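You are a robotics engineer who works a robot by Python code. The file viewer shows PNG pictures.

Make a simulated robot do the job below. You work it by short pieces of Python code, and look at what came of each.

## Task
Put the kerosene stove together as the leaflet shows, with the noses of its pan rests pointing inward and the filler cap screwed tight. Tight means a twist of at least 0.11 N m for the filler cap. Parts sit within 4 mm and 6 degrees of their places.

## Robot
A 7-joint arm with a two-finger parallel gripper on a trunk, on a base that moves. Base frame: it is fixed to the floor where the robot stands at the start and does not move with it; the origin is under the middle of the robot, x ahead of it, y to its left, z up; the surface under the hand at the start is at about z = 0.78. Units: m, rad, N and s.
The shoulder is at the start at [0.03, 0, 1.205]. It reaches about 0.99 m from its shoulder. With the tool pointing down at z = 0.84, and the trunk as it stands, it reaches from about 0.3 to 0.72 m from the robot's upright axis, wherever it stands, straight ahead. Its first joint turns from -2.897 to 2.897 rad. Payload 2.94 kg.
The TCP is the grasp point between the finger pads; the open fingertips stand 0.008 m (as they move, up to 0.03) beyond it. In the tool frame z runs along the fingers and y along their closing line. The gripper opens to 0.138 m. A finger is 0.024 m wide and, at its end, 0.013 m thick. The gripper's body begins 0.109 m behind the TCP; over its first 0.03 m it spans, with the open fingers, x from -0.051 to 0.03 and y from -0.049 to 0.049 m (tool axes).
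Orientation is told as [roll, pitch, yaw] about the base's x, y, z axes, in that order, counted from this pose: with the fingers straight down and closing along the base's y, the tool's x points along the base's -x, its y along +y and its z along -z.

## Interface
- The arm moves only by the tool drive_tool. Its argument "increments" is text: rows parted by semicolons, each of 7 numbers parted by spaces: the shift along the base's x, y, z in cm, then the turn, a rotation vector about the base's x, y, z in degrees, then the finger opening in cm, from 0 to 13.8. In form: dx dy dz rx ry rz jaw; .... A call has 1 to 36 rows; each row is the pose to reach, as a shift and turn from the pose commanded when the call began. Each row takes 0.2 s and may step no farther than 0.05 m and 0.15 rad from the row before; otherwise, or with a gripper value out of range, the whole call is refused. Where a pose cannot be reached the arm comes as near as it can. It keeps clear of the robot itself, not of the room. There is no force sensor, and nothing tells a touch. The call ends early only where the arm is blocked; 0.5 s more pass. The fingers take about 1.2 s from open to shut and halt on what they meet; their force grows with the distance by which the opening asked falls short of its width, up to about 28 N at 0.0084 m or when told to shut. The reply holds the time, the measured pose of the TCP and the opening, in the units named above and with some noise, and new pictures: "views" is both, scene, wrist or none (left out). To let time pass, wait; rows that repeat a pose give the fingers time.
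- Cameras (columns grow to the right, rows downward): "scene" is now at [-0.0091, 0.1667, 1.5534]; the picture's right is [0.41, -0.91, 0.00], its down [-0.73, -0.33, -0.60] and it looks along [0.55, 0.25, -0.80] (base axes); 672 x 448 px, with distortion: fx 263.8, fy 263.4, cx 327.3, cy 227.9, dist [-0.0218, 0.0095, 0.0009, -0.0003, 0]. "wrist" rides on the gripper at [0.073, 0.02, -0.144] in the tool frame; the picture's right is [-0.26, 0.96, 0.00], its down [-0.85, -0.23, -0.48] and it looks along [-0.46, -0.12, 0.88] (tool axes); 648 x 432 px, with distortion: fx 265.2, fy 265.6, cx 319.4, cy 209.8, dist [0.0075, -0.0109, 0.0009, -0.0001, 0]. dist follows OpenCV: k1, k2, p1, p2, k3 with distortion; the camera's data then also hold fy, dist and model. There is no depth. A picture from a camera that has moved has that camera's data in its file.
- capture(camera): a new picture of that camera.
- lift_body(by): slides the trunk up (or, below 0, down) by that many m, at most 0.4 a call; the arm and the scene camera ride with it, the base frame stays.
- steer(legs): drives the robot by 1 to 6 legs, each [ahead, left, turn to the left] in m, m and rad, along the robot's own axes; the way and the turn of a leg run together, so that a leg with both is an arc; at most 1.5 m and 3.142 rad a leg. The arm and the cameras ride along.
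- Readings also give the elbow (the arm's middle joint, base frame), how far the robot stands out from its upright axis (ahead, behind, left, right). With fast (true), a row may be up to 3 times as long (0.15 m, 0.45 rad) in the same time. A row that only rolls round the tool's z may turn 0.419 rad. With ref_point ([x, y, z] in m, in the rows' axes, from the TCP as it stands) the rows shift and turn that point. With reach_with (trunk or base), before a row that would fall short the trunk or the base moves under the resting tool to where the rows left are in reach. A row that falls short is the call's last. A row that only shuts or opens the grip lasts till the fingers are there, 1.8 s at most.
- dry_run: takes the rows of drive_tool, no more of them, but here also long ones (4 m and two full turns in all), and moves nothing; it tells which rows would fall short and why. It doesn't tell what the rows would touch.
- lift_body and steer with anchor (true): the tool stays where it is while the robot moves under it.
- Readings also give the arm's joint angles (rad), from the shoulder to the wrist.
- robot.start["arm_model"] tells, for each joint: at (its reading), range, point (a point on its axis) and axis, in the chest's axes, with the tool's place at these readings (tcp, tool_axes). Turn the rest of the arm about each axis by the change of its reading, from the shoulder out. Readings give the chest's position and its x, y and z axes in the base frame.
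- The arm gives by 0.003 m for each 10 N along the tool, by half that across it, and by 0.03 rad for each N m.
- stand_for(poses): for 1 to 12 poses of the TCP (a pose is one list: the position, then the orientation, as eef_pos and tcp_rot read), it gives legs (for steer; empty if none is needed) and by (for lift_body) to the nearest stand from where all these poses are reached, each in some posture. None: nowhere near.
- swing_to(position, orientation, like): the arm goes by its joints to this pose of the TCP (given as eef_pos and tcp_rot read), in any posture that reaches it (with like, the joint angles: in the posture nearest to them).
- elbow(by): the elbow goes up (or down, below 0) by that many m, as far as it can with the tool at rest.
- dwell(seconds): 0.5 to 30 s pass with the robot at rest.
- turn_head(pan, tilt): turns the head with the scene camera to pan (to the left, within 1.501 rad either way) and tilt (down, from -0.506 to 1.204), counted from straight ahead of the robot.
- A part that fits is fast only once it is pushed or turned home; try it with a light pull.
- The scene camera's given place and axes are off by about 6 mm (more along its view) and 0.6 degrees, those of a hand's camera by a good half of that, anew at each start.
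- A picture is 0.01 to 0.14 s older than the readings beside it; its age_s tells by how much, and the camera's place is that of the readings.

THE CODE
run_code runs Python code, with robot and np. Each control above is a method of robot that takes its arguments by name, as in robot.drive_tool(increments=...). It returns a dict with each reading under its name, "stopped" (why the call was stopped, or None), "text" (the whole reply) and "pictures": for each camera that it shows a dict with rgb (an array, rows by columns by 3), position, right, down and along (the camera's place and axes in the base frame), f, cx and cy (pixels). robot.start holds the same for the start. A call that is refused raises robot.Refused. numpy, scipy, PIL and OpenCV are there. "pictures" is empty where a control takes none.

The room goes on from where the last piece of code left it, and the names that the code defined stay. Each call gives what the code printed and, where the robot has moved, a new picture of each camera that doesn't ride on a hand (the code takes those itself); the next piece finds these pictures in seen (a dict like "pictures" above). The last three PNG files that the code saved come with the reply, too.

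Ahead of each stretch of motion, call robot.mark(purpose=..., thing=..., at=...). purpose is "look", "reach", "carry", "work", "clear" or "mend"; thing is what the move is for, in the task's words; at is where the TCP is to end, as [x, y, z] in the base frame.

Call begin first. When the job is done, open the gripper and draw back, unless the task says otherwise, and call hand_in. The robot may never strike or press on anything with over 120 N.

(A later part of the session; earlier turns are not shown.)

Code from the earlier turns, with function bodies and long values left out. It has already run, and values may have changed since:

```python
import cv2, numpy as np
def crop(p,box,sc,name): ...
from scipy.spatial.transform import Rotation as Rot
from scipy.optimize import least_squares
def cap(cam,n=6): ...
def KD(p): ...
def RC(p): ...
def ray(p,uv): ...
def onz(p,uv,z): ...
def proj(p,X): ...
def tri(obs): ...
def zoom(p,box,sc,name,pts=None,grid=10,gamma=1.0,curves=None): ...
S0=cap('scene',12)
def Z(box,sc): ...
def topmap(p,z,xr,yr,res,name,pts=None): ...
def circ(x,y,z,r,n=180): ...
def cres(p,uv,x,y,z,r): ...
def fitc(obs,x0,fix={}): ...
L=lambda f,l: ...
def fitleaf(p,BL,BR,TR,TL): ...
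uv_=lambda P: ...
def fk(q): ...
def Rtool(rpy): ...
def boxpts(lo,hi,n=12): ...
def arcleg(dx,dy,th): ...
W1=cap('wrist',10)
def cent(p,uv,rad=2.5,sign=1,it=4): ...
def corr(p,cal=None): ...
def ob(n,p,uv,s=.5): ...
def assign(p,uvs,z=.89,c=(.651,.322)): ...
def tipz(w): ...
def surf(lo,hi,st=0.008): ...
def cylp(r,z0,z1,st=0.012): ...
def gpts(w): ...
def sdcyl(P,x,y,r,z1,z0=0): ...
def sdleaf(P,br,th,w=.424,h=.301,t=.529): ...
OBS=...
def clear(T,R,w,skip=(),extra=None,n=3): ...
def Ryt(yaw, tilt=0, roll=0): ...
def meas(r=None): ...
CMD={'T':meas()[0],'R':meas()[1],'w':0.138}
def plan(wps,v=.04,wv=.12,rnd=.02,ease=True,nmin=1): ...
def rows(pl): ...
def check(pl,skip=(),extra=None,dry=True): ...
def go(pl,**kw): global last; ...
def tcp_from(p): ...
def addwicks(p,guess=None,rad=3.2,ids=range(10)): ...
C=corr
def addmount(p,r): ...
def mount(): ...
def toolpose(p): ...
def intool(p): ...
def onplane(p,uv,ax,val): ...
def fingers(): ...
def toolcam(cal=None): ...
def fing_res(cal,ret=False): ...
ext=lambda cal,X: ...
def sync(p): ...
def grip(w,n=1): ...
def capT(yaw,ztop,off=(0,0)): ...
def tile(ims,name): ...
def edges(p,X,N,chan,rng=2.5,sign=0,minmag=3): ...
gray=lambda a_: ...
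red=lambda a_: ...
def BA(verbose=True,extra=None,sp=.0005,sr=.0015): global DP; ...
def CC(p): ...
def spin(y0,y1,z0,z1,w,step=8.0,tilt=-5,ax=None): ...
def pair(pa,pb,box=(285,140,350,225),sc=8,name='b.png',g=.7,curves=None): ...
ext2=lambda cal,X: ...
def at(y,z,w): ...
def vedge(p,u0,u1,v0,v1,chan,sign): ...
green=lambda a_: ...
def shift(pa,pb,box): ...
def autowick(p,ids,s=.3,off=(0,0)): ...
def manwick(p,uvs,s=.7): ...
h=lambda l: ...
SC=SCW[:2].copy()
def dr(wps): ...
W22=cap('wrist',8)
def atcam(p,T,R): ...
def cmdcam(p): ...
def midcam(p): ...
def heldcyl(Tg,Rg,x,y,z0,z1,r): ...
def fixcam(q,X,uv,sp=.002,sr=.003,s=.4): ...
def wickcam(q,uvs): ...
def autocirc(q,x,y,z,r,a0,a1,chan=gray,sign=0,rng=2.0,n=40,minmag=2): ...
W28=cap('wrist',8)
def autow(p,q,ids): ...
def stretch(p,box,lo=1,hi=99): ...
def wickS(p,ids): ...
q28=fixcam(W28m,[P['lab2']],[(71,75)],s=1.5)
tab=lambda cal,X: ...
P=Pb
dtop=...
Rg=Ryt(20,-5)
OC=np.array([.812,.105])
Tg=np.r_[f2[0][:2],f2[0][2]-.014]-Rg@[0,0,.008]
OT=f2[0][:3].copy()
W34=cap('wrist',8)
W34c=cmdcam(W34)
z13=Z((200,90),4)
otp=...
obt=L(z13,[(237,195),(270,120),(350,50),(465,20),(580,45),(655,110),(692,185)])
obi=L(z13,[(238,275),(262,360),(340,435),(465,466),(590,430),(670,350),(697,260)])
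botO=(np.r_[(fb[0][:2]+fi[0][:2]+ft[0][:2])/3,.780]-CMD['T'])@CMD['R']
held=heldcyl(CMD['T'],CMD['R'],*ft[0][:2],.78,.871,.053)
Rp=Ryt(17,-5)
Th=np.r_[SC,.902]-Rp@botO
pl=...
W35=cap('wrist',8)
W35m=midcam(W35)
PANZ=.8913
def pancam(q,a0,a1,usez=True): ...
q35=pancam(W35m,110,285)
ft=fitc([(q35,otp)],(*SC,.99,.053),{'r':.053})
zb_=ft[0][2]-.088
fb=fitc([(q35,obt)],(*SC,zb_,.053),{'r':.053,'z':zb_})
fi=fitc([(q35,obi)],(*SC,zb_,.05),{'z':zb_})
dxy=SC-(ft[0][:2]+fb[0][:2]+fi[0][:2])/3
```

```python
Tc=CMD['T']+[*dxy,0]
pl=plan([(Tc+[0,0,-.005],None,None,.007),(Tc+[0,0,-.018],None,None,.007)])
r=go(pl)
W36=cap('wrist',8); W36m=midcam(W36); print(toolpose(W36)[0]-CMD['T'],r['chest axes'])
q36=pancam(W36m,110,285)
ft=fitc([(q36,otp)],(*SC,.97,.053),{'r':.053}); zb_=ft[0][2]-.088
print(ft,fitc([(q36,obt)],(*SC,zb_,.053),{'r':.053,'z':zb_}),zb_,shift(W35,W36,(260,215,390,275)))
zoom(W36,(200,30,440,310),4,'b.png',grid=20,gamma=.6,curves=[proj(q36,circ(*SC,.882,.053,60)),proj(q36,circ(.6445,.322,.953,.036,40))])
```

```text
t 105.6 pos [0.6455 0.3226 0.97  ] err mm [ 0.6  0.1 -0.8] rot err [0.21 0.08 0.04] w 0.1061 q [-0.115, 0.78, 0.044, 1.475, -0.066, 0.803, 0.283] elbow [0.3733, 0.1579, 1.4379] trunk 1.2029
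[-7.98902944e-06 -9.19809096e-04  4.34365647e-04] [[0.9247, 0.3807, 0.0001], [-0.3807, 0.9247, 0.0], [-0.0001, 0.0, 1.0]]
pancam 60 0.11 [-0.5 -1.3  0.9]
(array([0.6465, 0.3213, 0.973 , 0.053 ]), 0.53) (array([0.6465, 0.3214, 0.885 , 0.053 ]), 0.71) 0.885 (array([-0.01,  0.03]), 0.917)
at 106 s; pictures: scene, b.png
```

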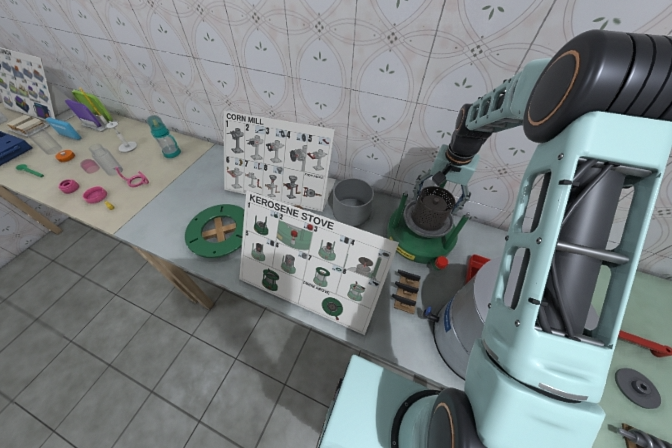

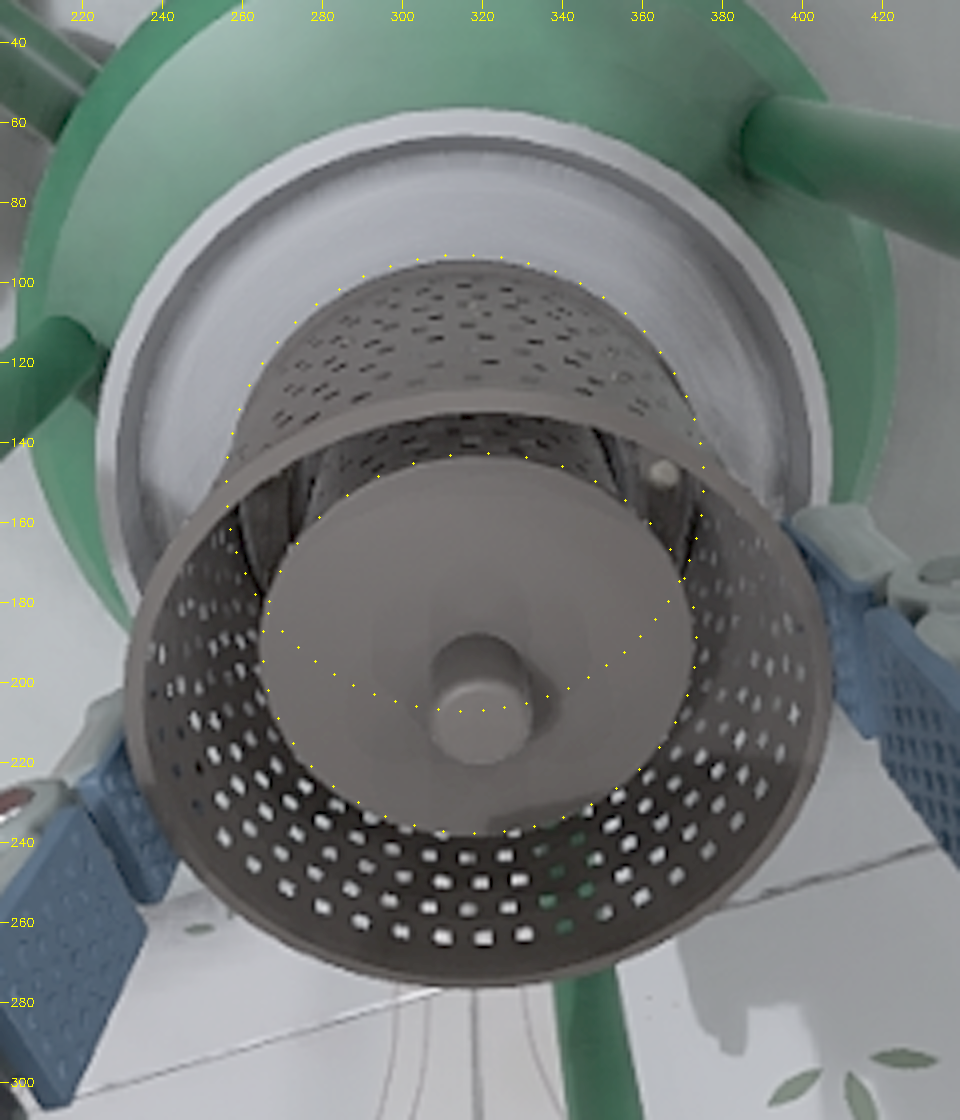

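```python
OBS['outerP']=lambda P:sdcyl(P,*SC,.053,.973)
DC=np.array([.5566,.5688]); OBS['drum']=lambda P:sdcyl(P,*DC,.0705,.884)
robot.mark(purpose='clear',thing='outer sleeve',at=(CMD['T']+[0,0,.05]).round(4).tolist())
r=go([(CMD['T']+[0,0,.0005],CMD['R'],.122)])
W37=cap('wrist',8); q37=pancam(midcam(W37),110,285); eo=autocirc(q37,*SC,.973,.053,-85,120,rng=3,sign=1,n=50); print(fitc([(q37,eo)],(*SC,.97,.053),{'r':.053}))
Rg=Ryt(35,0); az=np.radians(-55); Tg=np.r_[DC+.0687*np.array([np.cos(az),np.sin(az)]),.883-.0145+.029]
T_=CMD['T'].copy()
pl=plan([(T_+[0,0,.06],None,.122,.03),((.635,.37,1.075),Ryt(24),.085),((.608,.48,1.04),Ryt(33),.045),(Tg+[0,0,.045],Rg,.034,.03)])
check(pl)
```

```text
t 106.3 pos [0.6454 0.3225 0.9698] err mm [ 0.5 -0.  -1.5] rot err [0.21 0.08 0.04] w 0.1221 q [-0.115, 0.78, 0.044, 1.475, -0.066, 0.803, 0.283] elbow [0.3733, 0.1579, 1.4379] trunk 1.2028
pancam 60 0.12 [-0.2 -1.5 -0.1]
(array([0.6453, 0.3208, 0.9742, 0.053 ]), 0.79)
rows 12 clear [((0.0064, 0), ('tip', 'outerP')), ((0.0195, 0), ('fing', 'outerP')), ((0.0263, 0), ('tip', 'innerP')), ((0.0265, 0), ('fing', 'legs')), ((0.0285, 11), ('tip', 'drum'))]
every row is in reach
at 106 s; pictures: scene
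```

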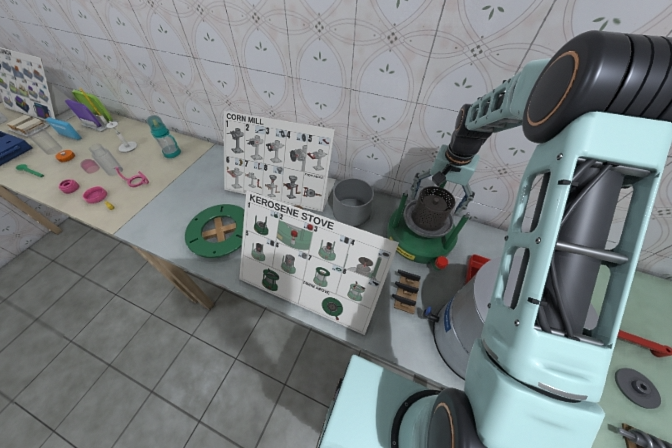

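```python
robot.mark(purpose='reach',thing='drum',at=Tg.round(4).tolist())
r=go(pl)
W38=cap('wrist',8); W38m=midcam(W38); W38c=cmdcam(W38); print(toolpose(W38)[0]-CMD['T']); S38=cap('scene',8)
zoom(W38,(0,0,648,432),2,'a.png',grid=50,gamma=.8)
zoom(W38,(290,60,540,270),5,'b.png',grid=20,gamma=.8,curves=[proj(W38m,circ(*DC,.883,.070,60)),proj(W38m,circ(*DC,.78,.070,60))])
```

```text
t 109.1 pos [0.5972 0.5123 0.9424] err mm [ 1.2 -0.2 -0.1] rot err [ 0.06  0.32 -0.11] w 0.0341 q [-0.372, 1.143, 0.117, 0.843, -0.112, 1.162, 0.246] elbow [0.374, 0.2616, 1.3224] trunk 1.2029
[ 0.00188291 -0.0025779  -0.00010802]
at 109 s; pictures: scene, a.png, b.png
```

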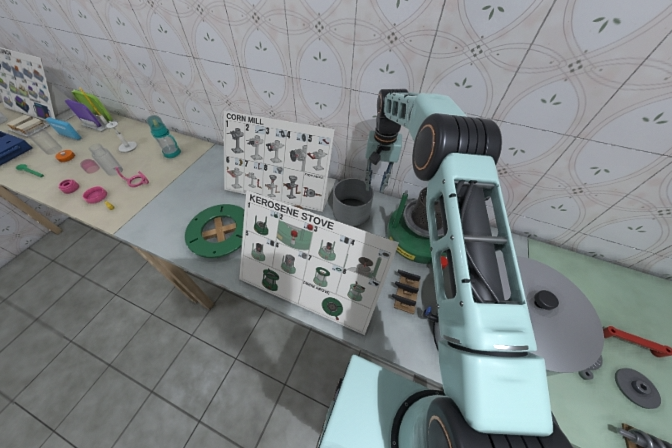

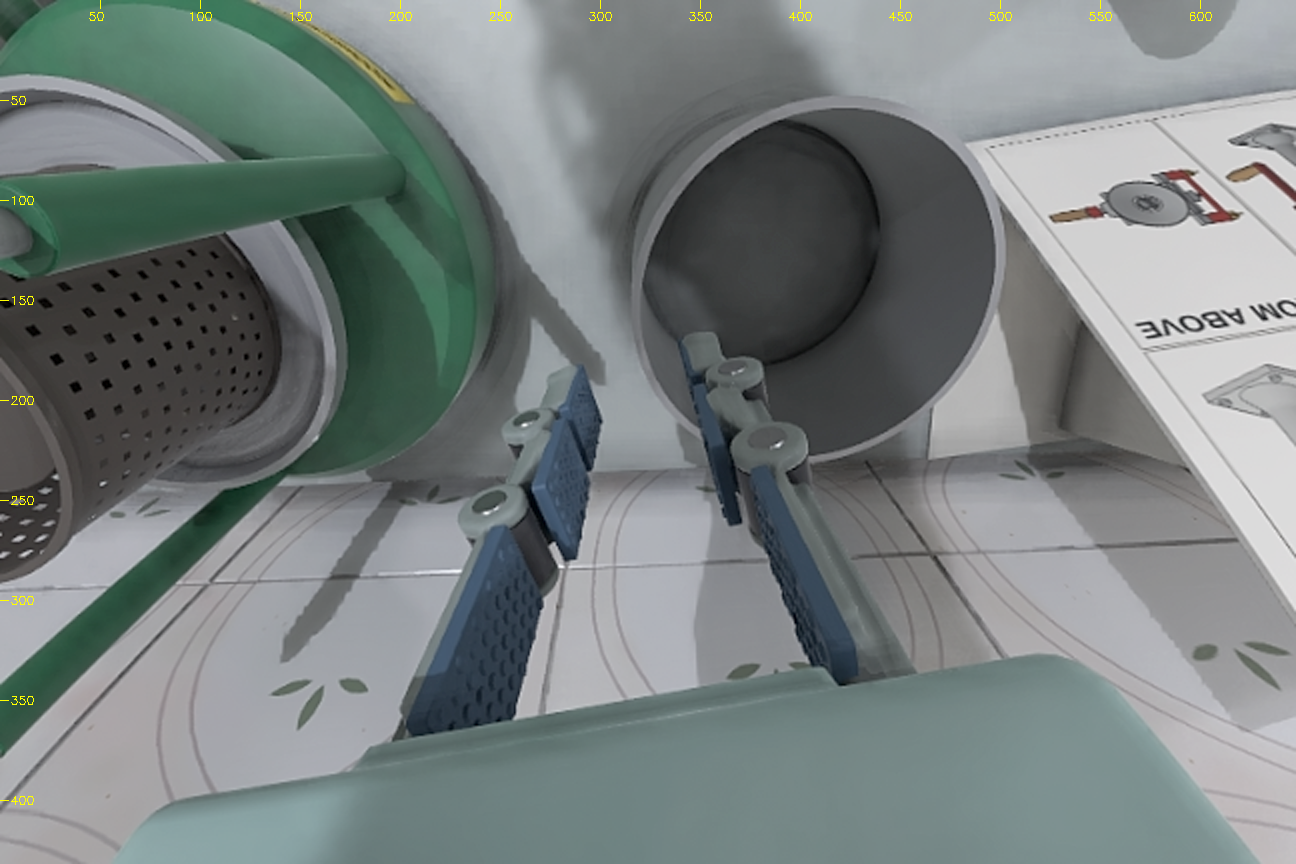

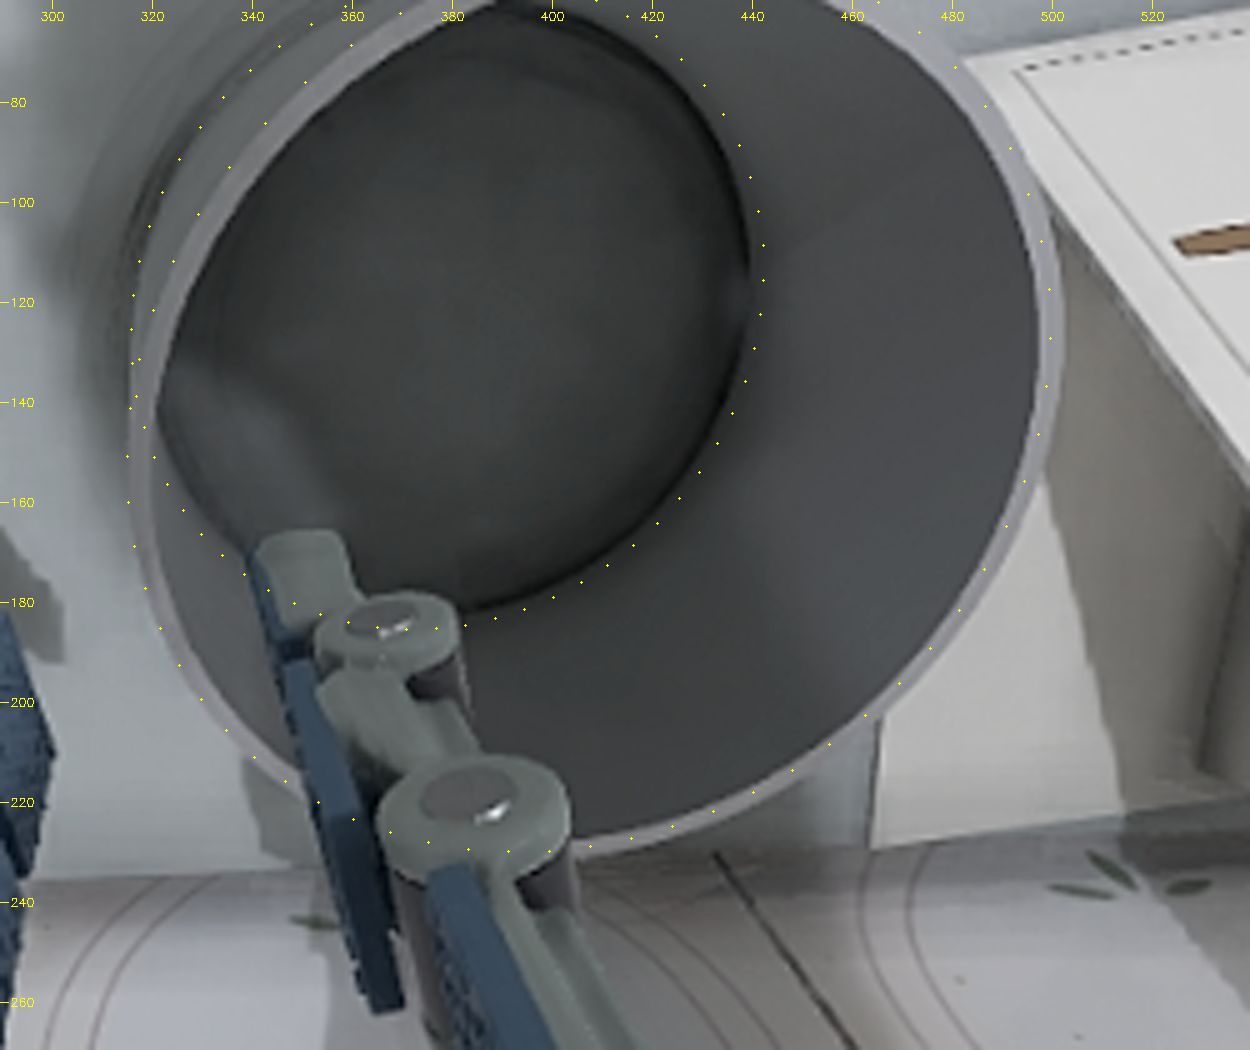

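```python
z14=Z((290,60),5)
bi=L(z14,[(540,12),(620,48),(700,130),(748,250),(740,360),(680,470),(590,560),(480,607),(165,430),(200,500),(240,548)])
for nm,q in (('mid',W38m),('cmd',W38c)):
    fb=fitc([(q,bi)],(*DC,.78,.068),{'z':.780}); ri=fb[0][3]
    ei=autocirc(q,*DC,.885,.0675,30,330,rng=4,sign=1,n=80,minmag=4); ft=fitc([(q,ei)],(*DC,.885,.068),{'r':ri})
    ei=autocirc(q,*ft[0][:3],ri,30,330,rng=1.5,sign=1,n=80,minmag=4); ft=fitc([(q,ei)],(*DC,.885,.068),{'r':ri})
    eo=L(z14,[(128,480),(150,610),(215,725),(290,800),(620,852),(760,805),(900,700),(1010,550),(1062,360),(1050,210),(965,65),(160,290),(230,160),(330,55)])
    print(nm,fb,ft,fitc([(q,eo)],(*DC,.885,.07),{'z':ft[0][2]}))
    if nm=='cmd': DT=ft[0].copy()
print(fitc(dtop[:3]+[(W38m,eo)],(*DC,.885,.07)))
```

```text
mid (array([0.5571, 0.5697, 0.78  , 0.0655]), 0.55) (array([0.556 , 0.5677, 0.8888, 0.0655]), 0.14) (array([0.5562, 0.5675, 0.8888, 0.0694]), 0.5)
cmd (array([0.5568, 0.5704, 0.78  , 0.0655]), 0.54) (array([0.5554, 0.5683, 0.8887, 0.0655]), 0.14) (array([0.5556, 0.5682, 0.8887, 0.0694]), 0.52)
(array([0.557 , 0.5695, 0.8832, 0.0711]), 1.27)
at 109 s; pictures: none, as the robot has not moved
```

```python
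DCc=np.array([.5558,.5688]); Tg=np.r_[DCc+.0673*np.array([np.cos(az),np.sin(az)]),.898]
pl=plan([(Tg,Rg,.022,.02)]); pl+=[(Tg,Rg,0.0),(Tg,Rg,0.0)]; check(pl,skip=('drum',))
r=go(pl)
W39=cap('wrist',8); W39m=midcam(W39); W39c=cmdcam(W39)
robot.mark(purpose='carry',thing='drum',at=[.695,.275,1.003])
r=go(plan([(Tg+[0,0,.025],Rg,None,.015)]))
W40=cap('wrist',8); W40c=cmdcam(W40)
pair(W39,W40,(290,40,600,300),2,'a.png',.8)
def drumfit(q,c0,z0,ri=.0658,a0=40,a1=300):
    ei=autocirc(q,*c0,z0,ri,a0,a1,rng=5,sign=1,n=80,minmag=4); ft=fitc([(q,ei)],(*c0,z0,ri),{'r':ri})
    ei=autocirc(q,*ft[0][:3],ri,a0,a1,rng=1.5,sign=1,n=80,minmag=4); return fitc([(q,ei)],ft[0],{'r':ri}),ei
f39,e39=drumfit(W39c,DCc,.888); f40,e40=drumfit(W40c,DCc,.913); print(f39,f40)
```

```text
rows 6 clear [((0.0661, 3), ('body', 'legs')), ((0.0688, 0), ('body', 'wall')), ((0.0726, 3), ('tip', 'tank')), ((0.0799, 3), ('fing', 'legs')), ((0.0803, 3), ('fing', 'tank'))]
every row is in reach
t 111.2 pos [0.5946 0.5131 0.8991] err mm [ 0.2 -0.6  1.1] rot err [ 0.02  0.37 -0.22] w 0.0038 q [-0.377, 1.211, 0.112, 0.834, -0.113, 1.105, 0.251] elbow [0.381, 0.2696, 1.2999] trunk 1.2029
t 112.5 pos [0.594  0.5133 0.9221] err mm [-0.4 -0.4 -0.9] rot err [-0.18  0.16 -0.11] w 0.0038 q [-0.379, 1.169, 0.112, 0.846, -0.113, 1.134, 0.251] elbow [0.375, 0.2651, 1.3134] trunk 1.2029
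(array([0.5552, 0.5684, 0.8859, 0.0658]), 0.21) (array([0.5551, 0.5685, 0.9096, 0.0658]), 0.23)
at 112 s; pictures: scene, a.png
```

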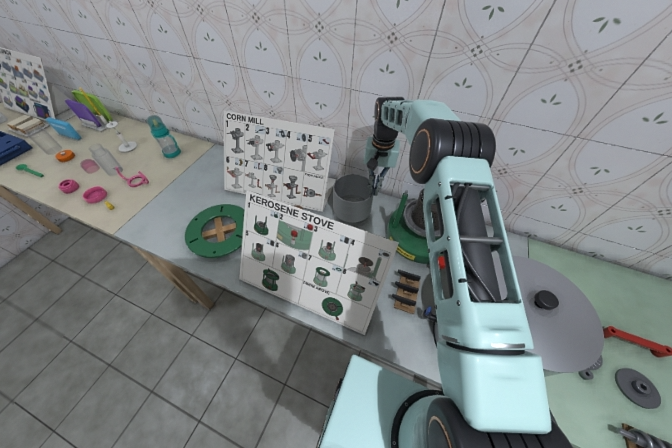

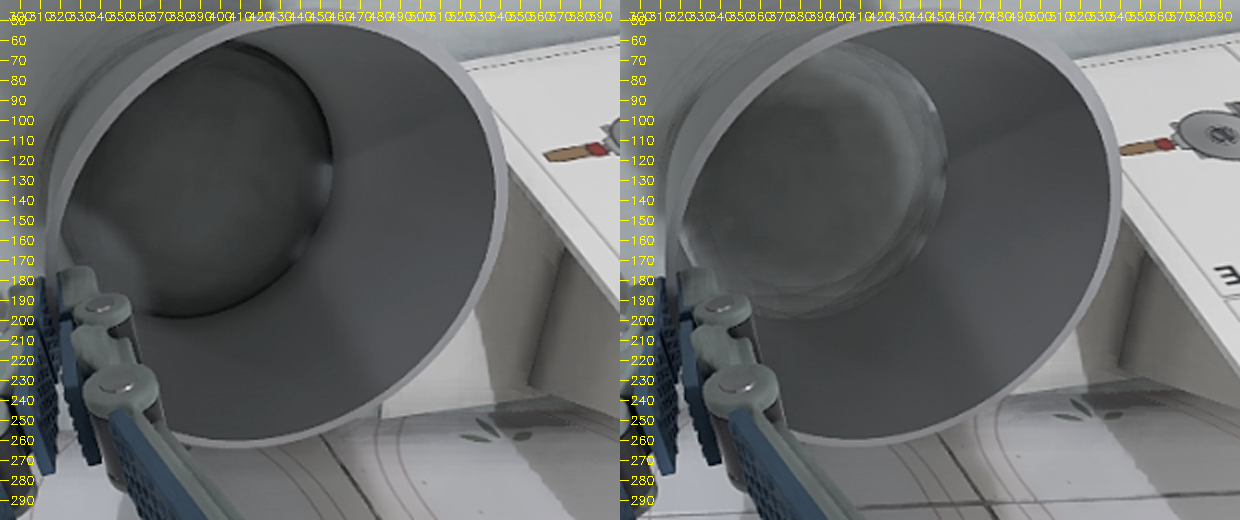

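```python
botD=np.array([0,.0655,.118]); held=np.concatenate([circ(0,.067,z,.07,32) for z in np.linspace(.012,.12,6)]); OBS.pop('drum')
Rp=Ryt(47,0,0); Th=np.r_[SC,.987]-Rp@botD; print(Th)
pl=plan([(Tg+[.0,-.012,.13],Rg,None,.035),((.607,.445,1.15),Ryt(39),None,.035),((.665,.33,1.165),Ryt(45),None,.035),(Th+[0,0,.04],Rp,None,.025),(Th,Rp,None,.02)])
check([(T,R,.004) for T,R,w in pl],extra=held)
```

```text
[0.69363154 0.27639267 1.105     ]
rows 17 clear [((0.0196, 16), ('held', 'outerP')), ((0.0205, 15), ('held', 'legs')), ((0.0301, 0), ('held', 'mill')), ((0.037, 0), ('held', 'table')), ((0.0442, 16), ('held', 'innerP'))]
every row is in reach
at 112 s; pictures: scene
```

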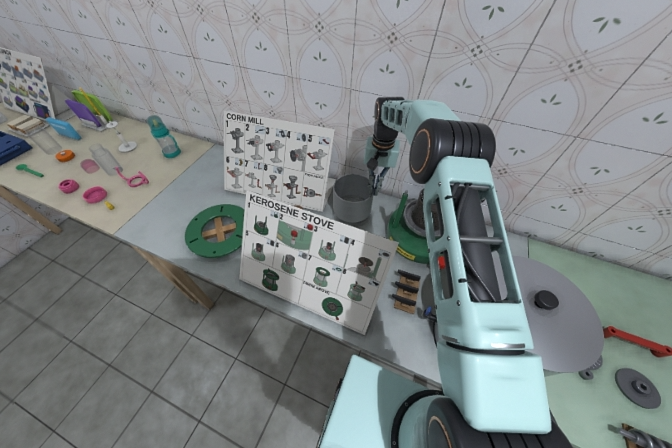

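```python
r=go(pl)
W41=cap('wrist',10); W41m=midcam(W41); print(toolpose(W41)[0]-CMD['T'])
zoom(W41,(280,20,560,280),4,'b.png',grid=20,gamma=.8,curves=[proj(W41m,circ(*SC,.987,.0658,60)),proj(W41m,circ(*SC,.987+.106,.0658,60)),proj(W41m,circ(*SC,.973,.053,60)),proj(W41m,circ(*SC,PANZ,.0783,60))])
zoom(W41,(0,0,648,432),2,'a.png',grid=50,gamma=.8)
```

```text
t 117.0 pos [0.6912 0.2761 1.1051] err mm [-2.4 -0.3  0.1] rot err [ 0.16 -0.08 -0.25] w 0.0038 q [0.042, 0.749, 0.134, 1.115, -0.093, 1.283, -0.344] elbow [0.3802, 0.1175, 1.4443] trunk 1.2029
[-0.00089482 -0.00279344  0.00105884]
at 117 s; pictures: scene, b.png, a.png
```

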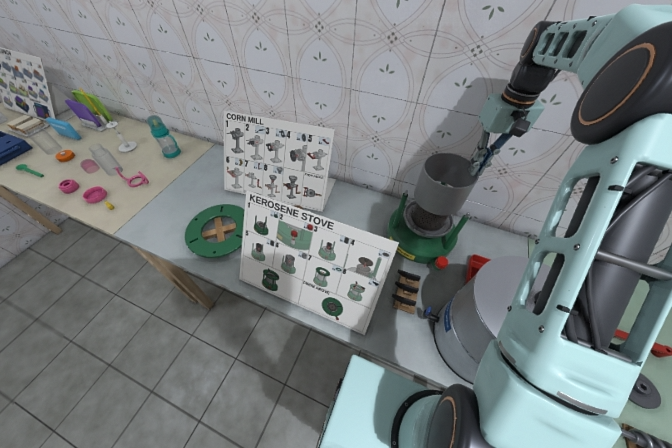

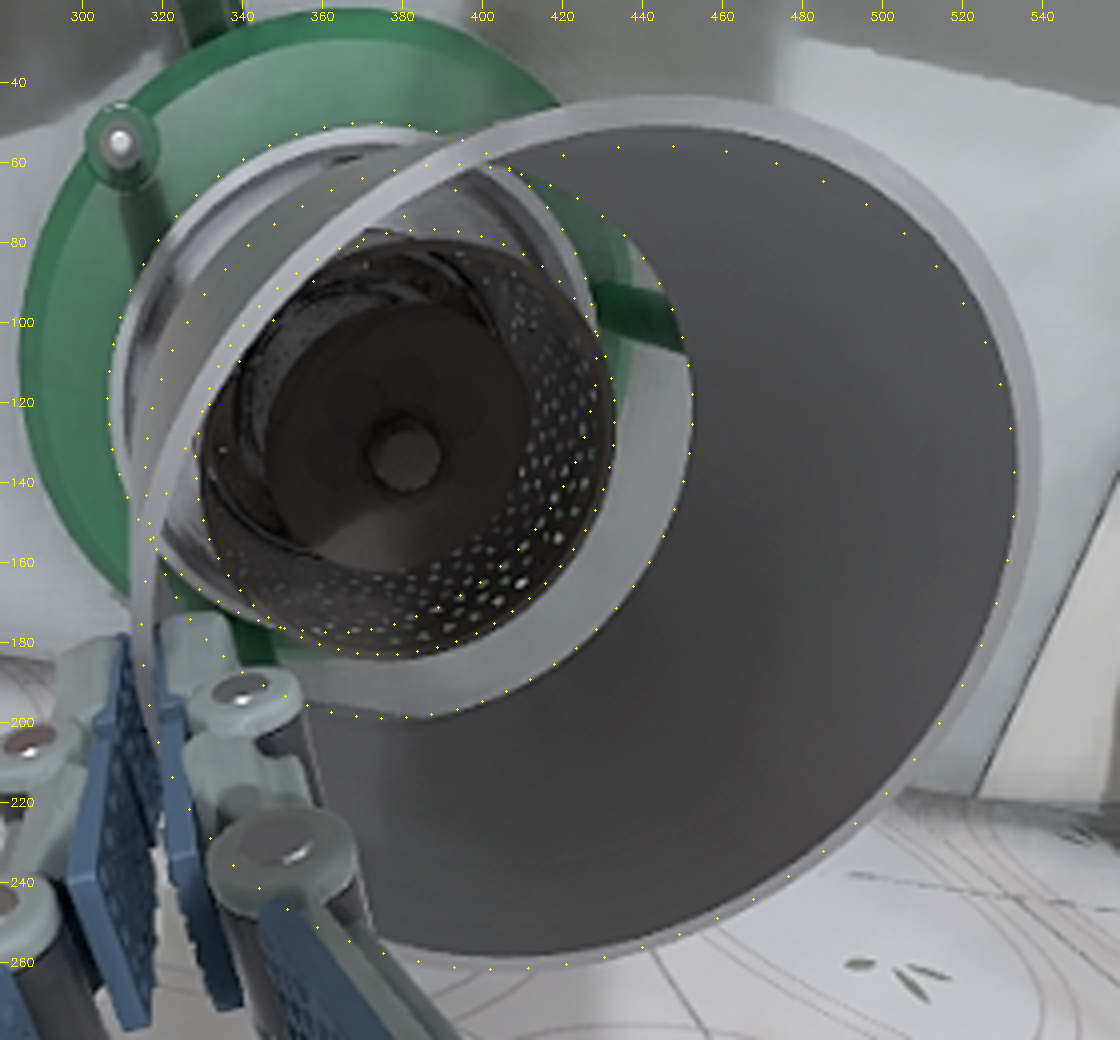

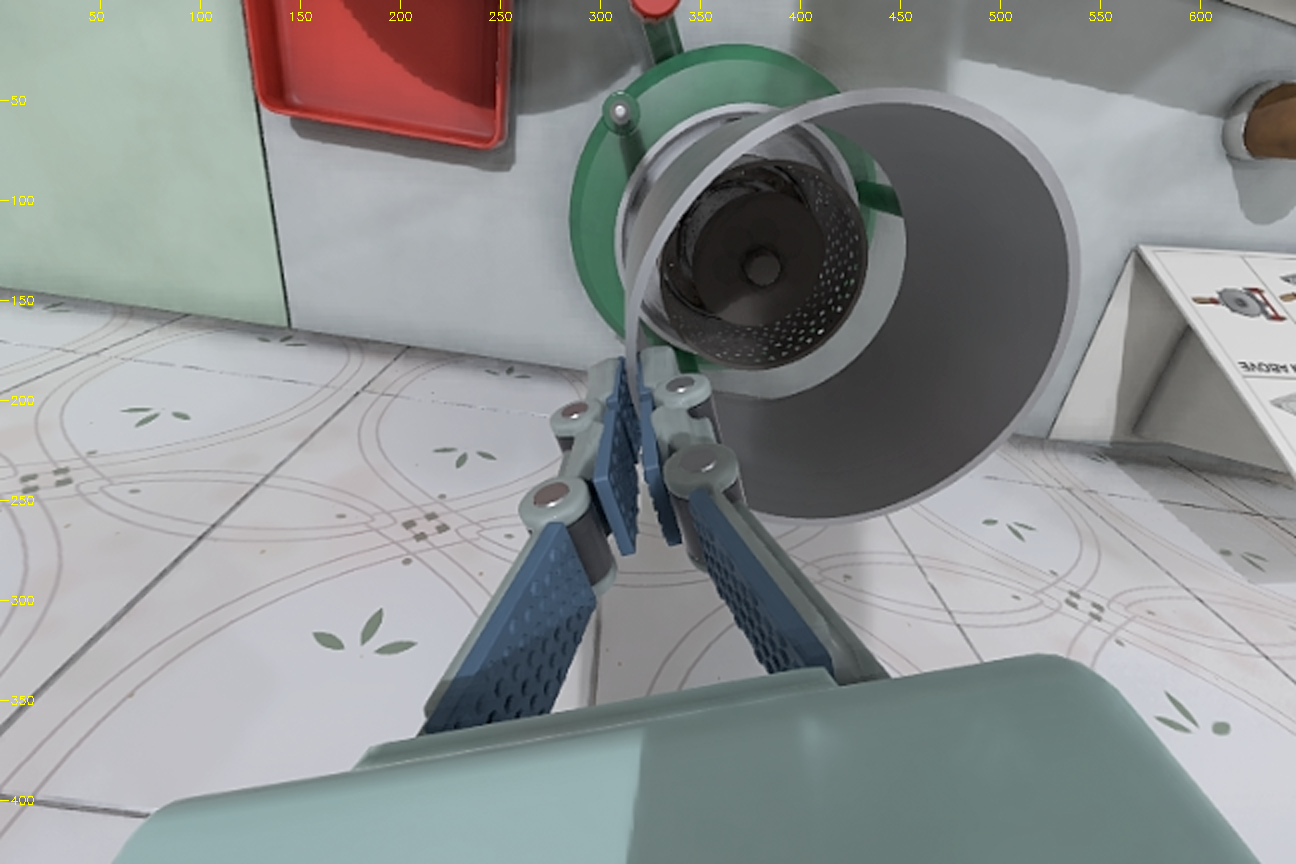

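```python
z15=Z((280,20),4)
def cres3(q,uv,cen,n,r):
    n=n/np.linalg.norm(n); d=ray(q,np.array(uv)); o=q['position']; X=o+d*(((cen-o)@n)/(d@n))[:,None]; v=X-cen; v/=np.linalg.norm(v,axis=1)[:,None]
    Q=cen+r*v; T=np.cross(n,v); a_=proj(q,Q); t=proj(q,Q+1e-4*T)-a_; t/=np.linalg.norm(t,axis=1)[:,None]; e=np.array(uv)-a_; return e[:,0]*t[:,1]-e[:,1]*t[:,0]
def fitcyl(q,etop,ebot,x0,H,r):
    def f(v):
        n=np.array([v[3],v[4],1.]); n/=np.linalg.norm(n); return np.r_[cres3(q,etop,v[:3]+H*n,n,r),cres3(q,ebot,v[:3],n,r)]
    r_=least_squares(f,np.r_[x0,0,0],x_scale=1e-3,loss='soft_l1',f_scale=.5); return r_.x.round(4),np.sqrt(np.mean(r_.fun**2)).round(2)
q41=fixcam(W41m,[P['tipA']],[z15(120,142)],s=.5)
e_=np.r_[autocirc(q41,*SC,PANZ,.0783,215,290,rng=2.5,n=30)]; print('pan',fitc([(q41,e_)],(*SC,PANZ,.0783),{'r':.0783,'z':PANZ}))
e_=autocirc(q41,*SC,.973,.053,10,170,rng=2.5,sign=1,n=40); print('sleeve',fitc([(q41,e_)],(*SC,.973,.053),{'r':.053,'z':.973}))
ft,et=drumfit(q41,SC+[-.002,-.001],1.092); eb=autocirc(q41,*SC,.987,.0658,30,140,rng=2.5,sign=-1,n=40,minmag=3); eb=np.r_[eb,L(z15,[(690,370),(665,275),(630,230),(540,178),(165,545),(200,590)])]
print(ft,fitcyl(q41,et,eb,np.r_[SC,.987],.107,.0658))
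# same fit on the table, before the lift
eb39=autocirc(W39c,*DCc,.78,.0658,30,190,rng=2.5,sign=1,n=40,minmag=1); print(fitcyl(W39c,e39,eb39,np.r_[DCc,.78],.107,.0658))
```

```text
fixcam [-1.1 -1.1  0.1] [-0.8  0.2  0.1] res 0.06
pan (array([0.6451, 0.3208, 0.8913, 0.0783]), 0.07)
sleeve (array([0.6457, 0.3216, 0.973 , 0.053 ]), 0.46)
(array([0.6421, 0.32  , 1.0912, 0.0658]), 0.46) (array([ 0.6439,  0.3216,  0.9834, -0.0236, -0.0113]), np.float64(0.58))
(array([ 0.5555,  0.5709,  0.7775, -0.0055, -0.02  ]), np.float64(0.6))
at 117 s; pictures: none, as the robot has not moved
```

```python
bc=np.array([.644,.3206,.9845]); dR=Rot.from_rotvec([.002,.022,0]).as_matrix()
Tc=bc+dR@(CMD['T']-bc)+[.0012,.0005,0]; Rc=dR@CMD['R']
pl=plan([(Tc+[0,0,-.02],Rc,None,.02),(Tc+[0,0,-.082],None,None,.022),(Tc+[0,0,-.100],None,None,.008)])
r=go(pl)
W42=cap('wrist',10); W42m=midcam(W42); print(toolpose(W42)[0]-CMD['T'],r['chest axes'])
zoom(W42,(260,10,560,280),4,'b.png',grid=20,gamma=.8,curves=[proj(W42m,circ(*SC,.885+.107,.0658,60)),proj(W42m,circ(*SC,.973,.053,60)),proj(W42m,circ(*SC,PANZ,.0783,60))],pts=[proj(W42m,P['tipA'])])
```

```text
t 119.0 pos [0.6969 0.275  1.0045] err mm [-0.6 -1.7  0.7] rot err [ 0.28  0.17 -0.14] w 0.0038 q [0.047, 0.881, 0.129, 1.175, -0.093, 1.112, -0.351] elbow [0.4124, 0.1289, 1.4066] trunk 1.2029
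[ 0.00062298 -0.00319197  0.0005941 ] [[0.9247, 0.3807, -0.0002], [-0.3807, 0.9247, 0.0], [0.0002, 0.0001, 1.0]]
at 119 s; pictures: scene, b.png
```

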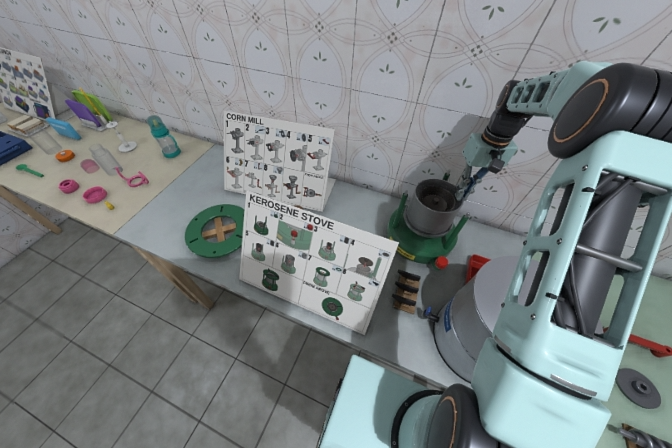

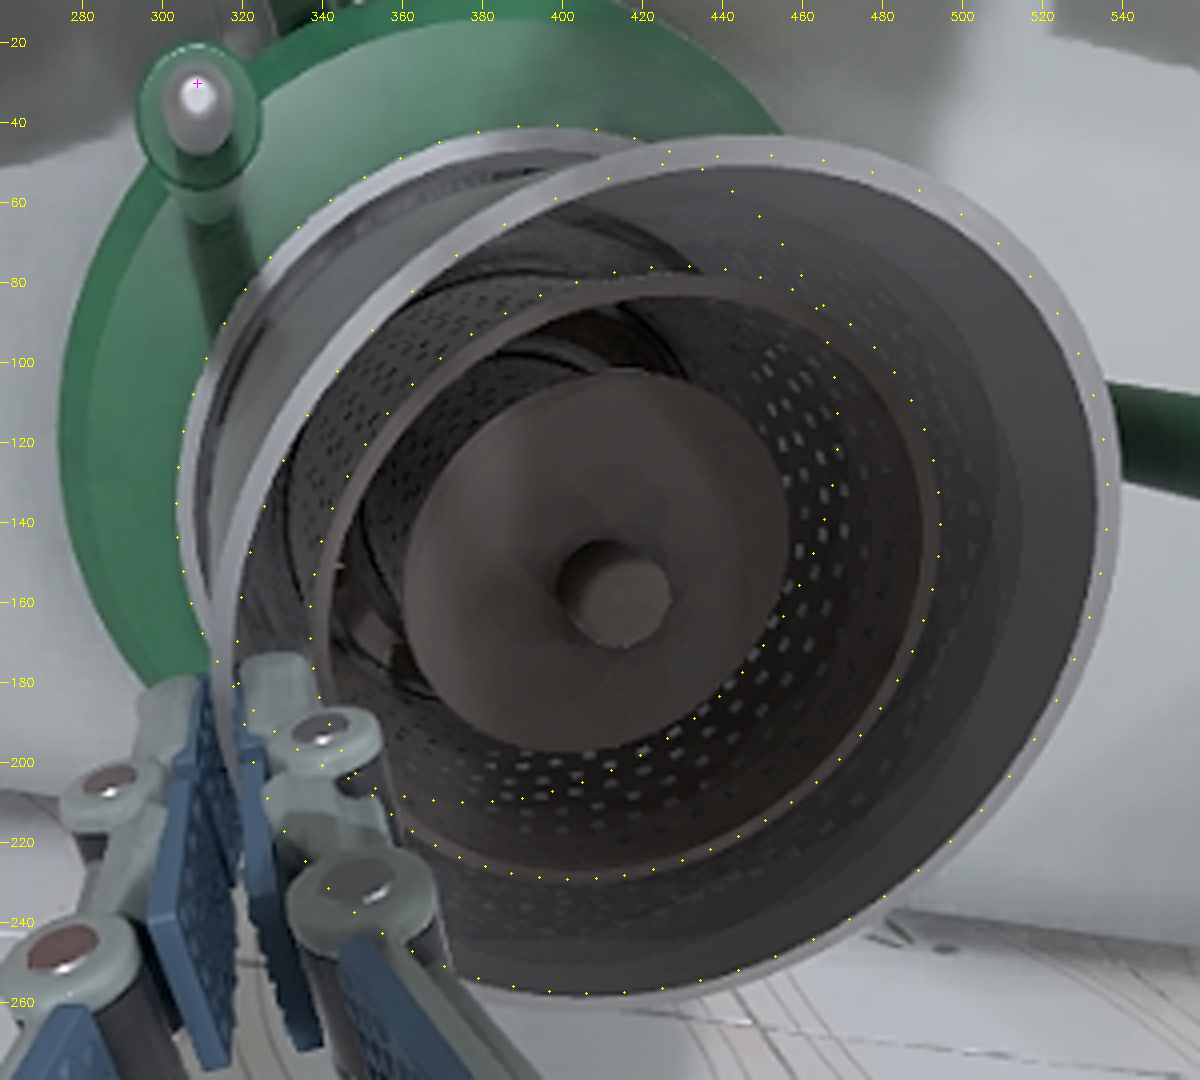

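```python
robot.mark(purpose='clear',thing='drum',at=(CMD['T']+[0,0,.04]).round(4).tolist())
r=go([(CMD['T']+[0,0,-.0005],CMD['R'],0.0),(CMD['T']+[0,0,.001],CMD['R'],.018),(CMD['T']+[0,0,.001],CMD['R'],.018)])
W43=cap('wrist',10); W43m=midcam(W43)
z16=Z((260,10),4)
q43=fixcam(W43m,[P['tipA']],[cent(W43,z16(198,97),5)],s=.5)
e_=autocirc(q43,*SC,PANZ,.0783,215,300,rng=2.5,n=30); print('pan',fitc([(q43,e_)],(*SC,PANZ,.0783),{'r':.0783,'z':PANZ}))
e_=autocirc(q43,*SC,.973,.053,20,300,rng=2.5,n=60); print('sleeve',fitc([(q43,e_)],(*SC,.973,.053),{'r':.053}))
e_=autocirc(q43,.6445,.322,.953,.036,0,360,rng=2.5,n=60,minmag=1); print('lid',fitc([(q43,e_)],(*SC,.953,.036),{'r':.036}))
print('drum',drumfit(q43,SC,.990)[0])
pair(W42,W43,(270,10,560,280),2,'b.png',.8)
```

```text
t 119.6 pos [0.6962 0.2751 1.0059] err mm [-1.3 -1.6  1.1] rot err [ 0.17 -0.03 -0.08] w 0.018 q [0.047, 0.88, 0.129, 1.171, -0.093, 1.115, -0.351] elbow [0.4101, 0.1252, 1.406] trunk 1.2029
fixcam [-0.2 -0.6  0.1] [-0.2  0.1  0.1] res 0.01
pan (array([0.6452, 0.3209, 0.8913, 0.0783]), 0.19)
sleeve (array([0.6456, 0.3215, 0.9732, 0.053 ]), 0.49)
lid (array([0.6436, 0.3218, 0.9537, 0.036 ]), 0.73)
drum (array([0.6466, 0.3196, 0.9902, 0.0658]), 0.1)
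at 120 s; pictures: scene, b.png
```

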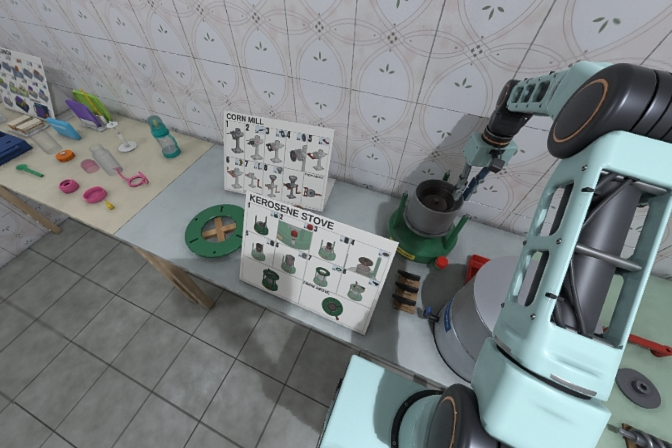

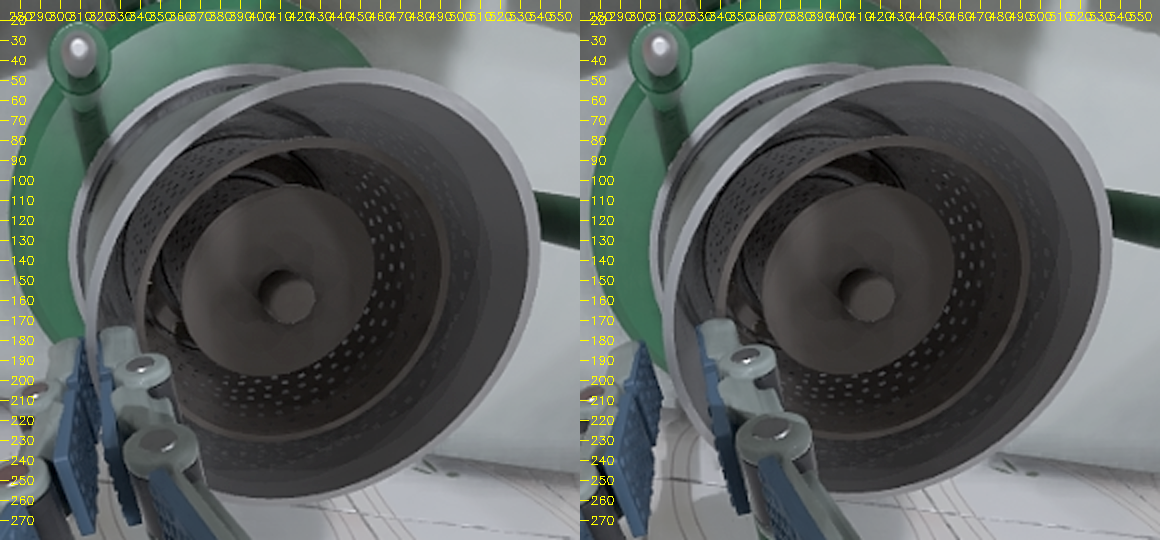

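```python
S43=cap('scene',16)
zoom(S43,(175,195,255,268),14,'a.png',gamma=.7)
zoom(W28,(520,250,648,400),7,'b.png',gamma=.8)
zoom(W22,(470,195,550,280),10,'c.png',gamma=.7)
```

```text
at 120 s; pictures: a.png, b.png, c.png
```

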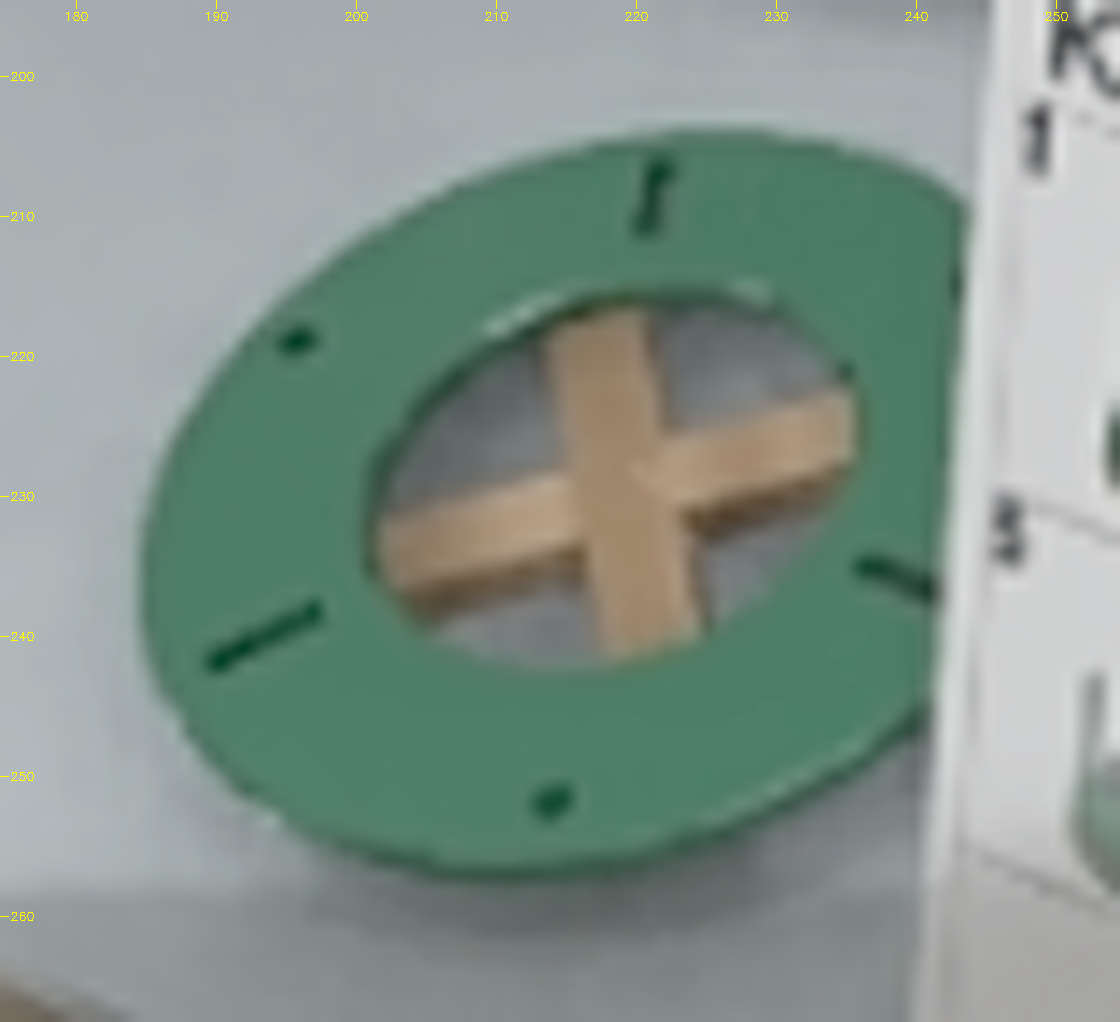

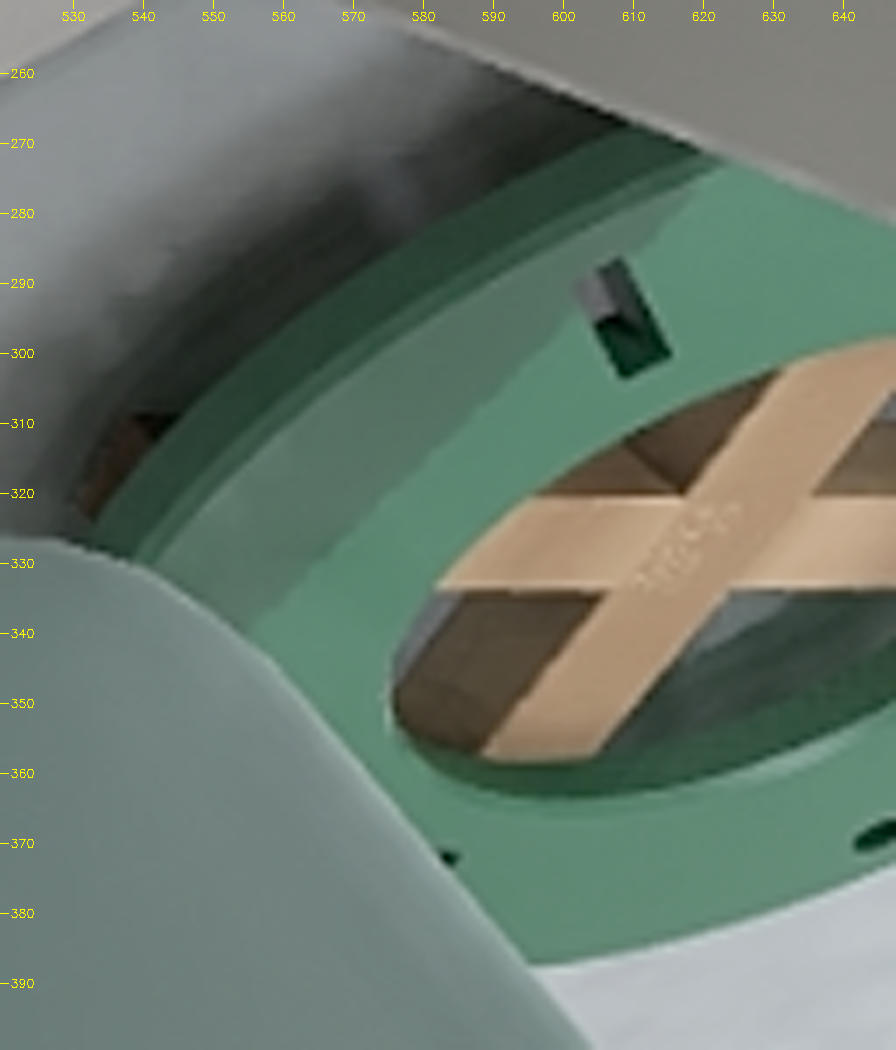

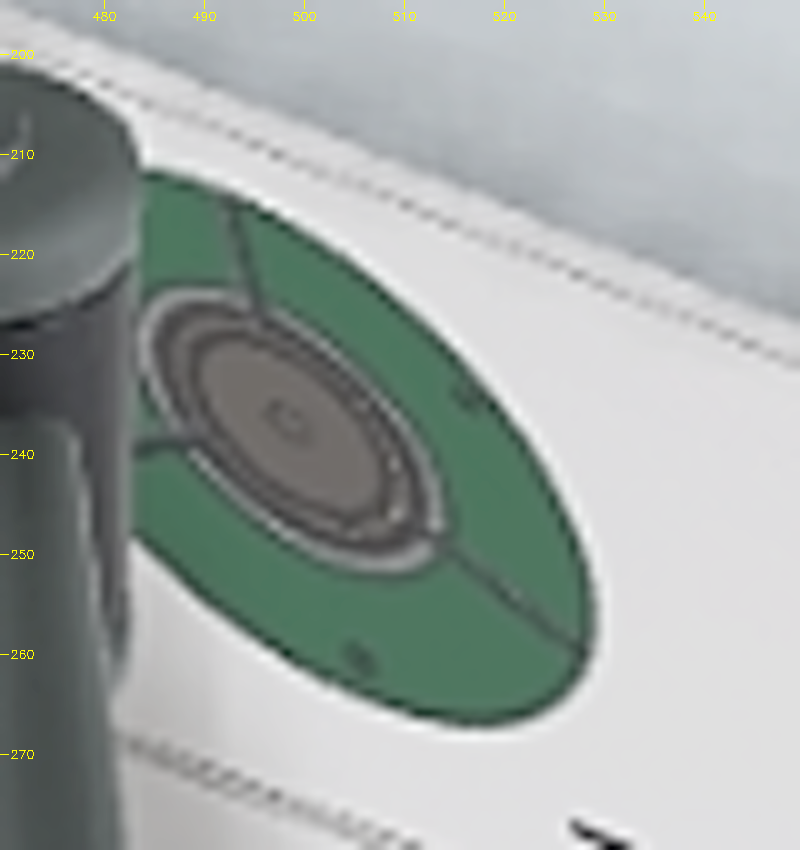

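```python
zr=Z((175,195),14); zw=Z((520,250),7); c3=Z((100,210),9)
qS=C(S43); q0=CC(S0)
ro=[(qS,L(zr,[(138,590),(175,445),(290,300),(450,190),(700,128),(880,160),(960,200),(170,700),(260,808),(480,870),(700,830),(860,745)])),(q0,L(c3,[(158,640),(220,470),(380,320),(630,243),(740,262),(790,610),(680,710),(500,808),(390,826),(230,782)])),(q28,L(zw,[(155,565),(260,440),(420,315),(600,215),(700,172),(540,967),(700,937),(880,875)]))]
ri=[(qS,L(zr,[(362,540),(400,420),(510,330),(660,288),(790,305),(860,400),(830,530),(700,638),(560,670),(420,630)])),(q0,L(c3,[(332,560),(380,455),(480,385),(600,367),(690,450),(660,560),(560,640),(440,667),(360,635)])),(q28,L(zw,[(387,700),(430,595),(560,475),(720,388),(870,340),(440,772),(550,800),(700,785),(880,715)]))]
fo=fitc(ro,(.14,.83,.81,.115)); fi=fitc(ri,(.14,.83,.81,.06)); print(fo,fi)
RZ=(fo[0][2]+fi[0][2])/2; RCn=(fo[0][:2]+fi[0][:2])/2
def polar(X,c): d=X[:2]-c; return round(float(np.hypot(*d)),4),round(float(np.degrees(np.arctan2(d[1],d[0]))),1)
for nm,q,pts in (('S43 holes',qS,L(zr,[(296,340),(552,802)])),('S0 holes',q0,L(c3,[(233,502),(553,741),(733,307)])),('S43 slots',qS,L(zr,[(207,668),(323,607),(663,158),(645,238),(855,563)])),('W28 slot',q28,L(zw,[(597,268),(648,368)]))):
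    print(nm,[polar(onz(q,uv,RZ),RCn) for uv in pts])
print('skirt bottom',fitc([(q28,L(zw,[(95,520),(190,400),(350,270),(520,172),(620,125)]))],(*RCn,.8,.115),{'x':RCn[0],'y':RCn[1],'r':fo[0][3]}),'inner bottom',fitc([(q28,L(zw,[(490,760),(590,762),(700,738),(800,705),(890,665)]))],(*RCn,.8,.06),{'x':RCn[0],'y':RCn[1],'r':fi[0][3]}))
print('cross',[polar(onz(qS,uv,RZ-.006),RCn) for uv in L(zr,[(595,330),(655,640),(390,557),(845,425)])])
print(uv_(RCn))
zoom(W1,(440,50,648,180),6,'a.png',grid=20)
```

```text
(array([0.144 , 0.8206, 0.8093, 0.1144]), 0.29) (array([0.1446, 0.8228, 0.8071, 0.06  ]), 0.31)
S43 holes [(0.1024, 111.6), (0.0975, -128.7)]
S0 holes [(0.102, 111.9), (0.0979, -128.2), (0.0991, -6.2)]
S43 slots [(0.1032, 171.1), (0.0742, 169.9), (0.1057, 53.1), (0.0776, 54.3), (0.0719, -67.0)]
W28 slot [(0.1023, -66.9), (0.0736, -66.5)]
skirt bottom (array([0.1443, 0.8217, 0.7977, 0.1144]), 0.28) inner bottom (array([0.1443, 0.8217, 0.8005, 0.06  ]), 0.54)
cross [(0.0542, 67.4), (0.0508, -111.6), (0.0573, 158.7), (0.0555, -23.7)]
(0.45, 0.703)
at 120 s; pictures: a.png
```

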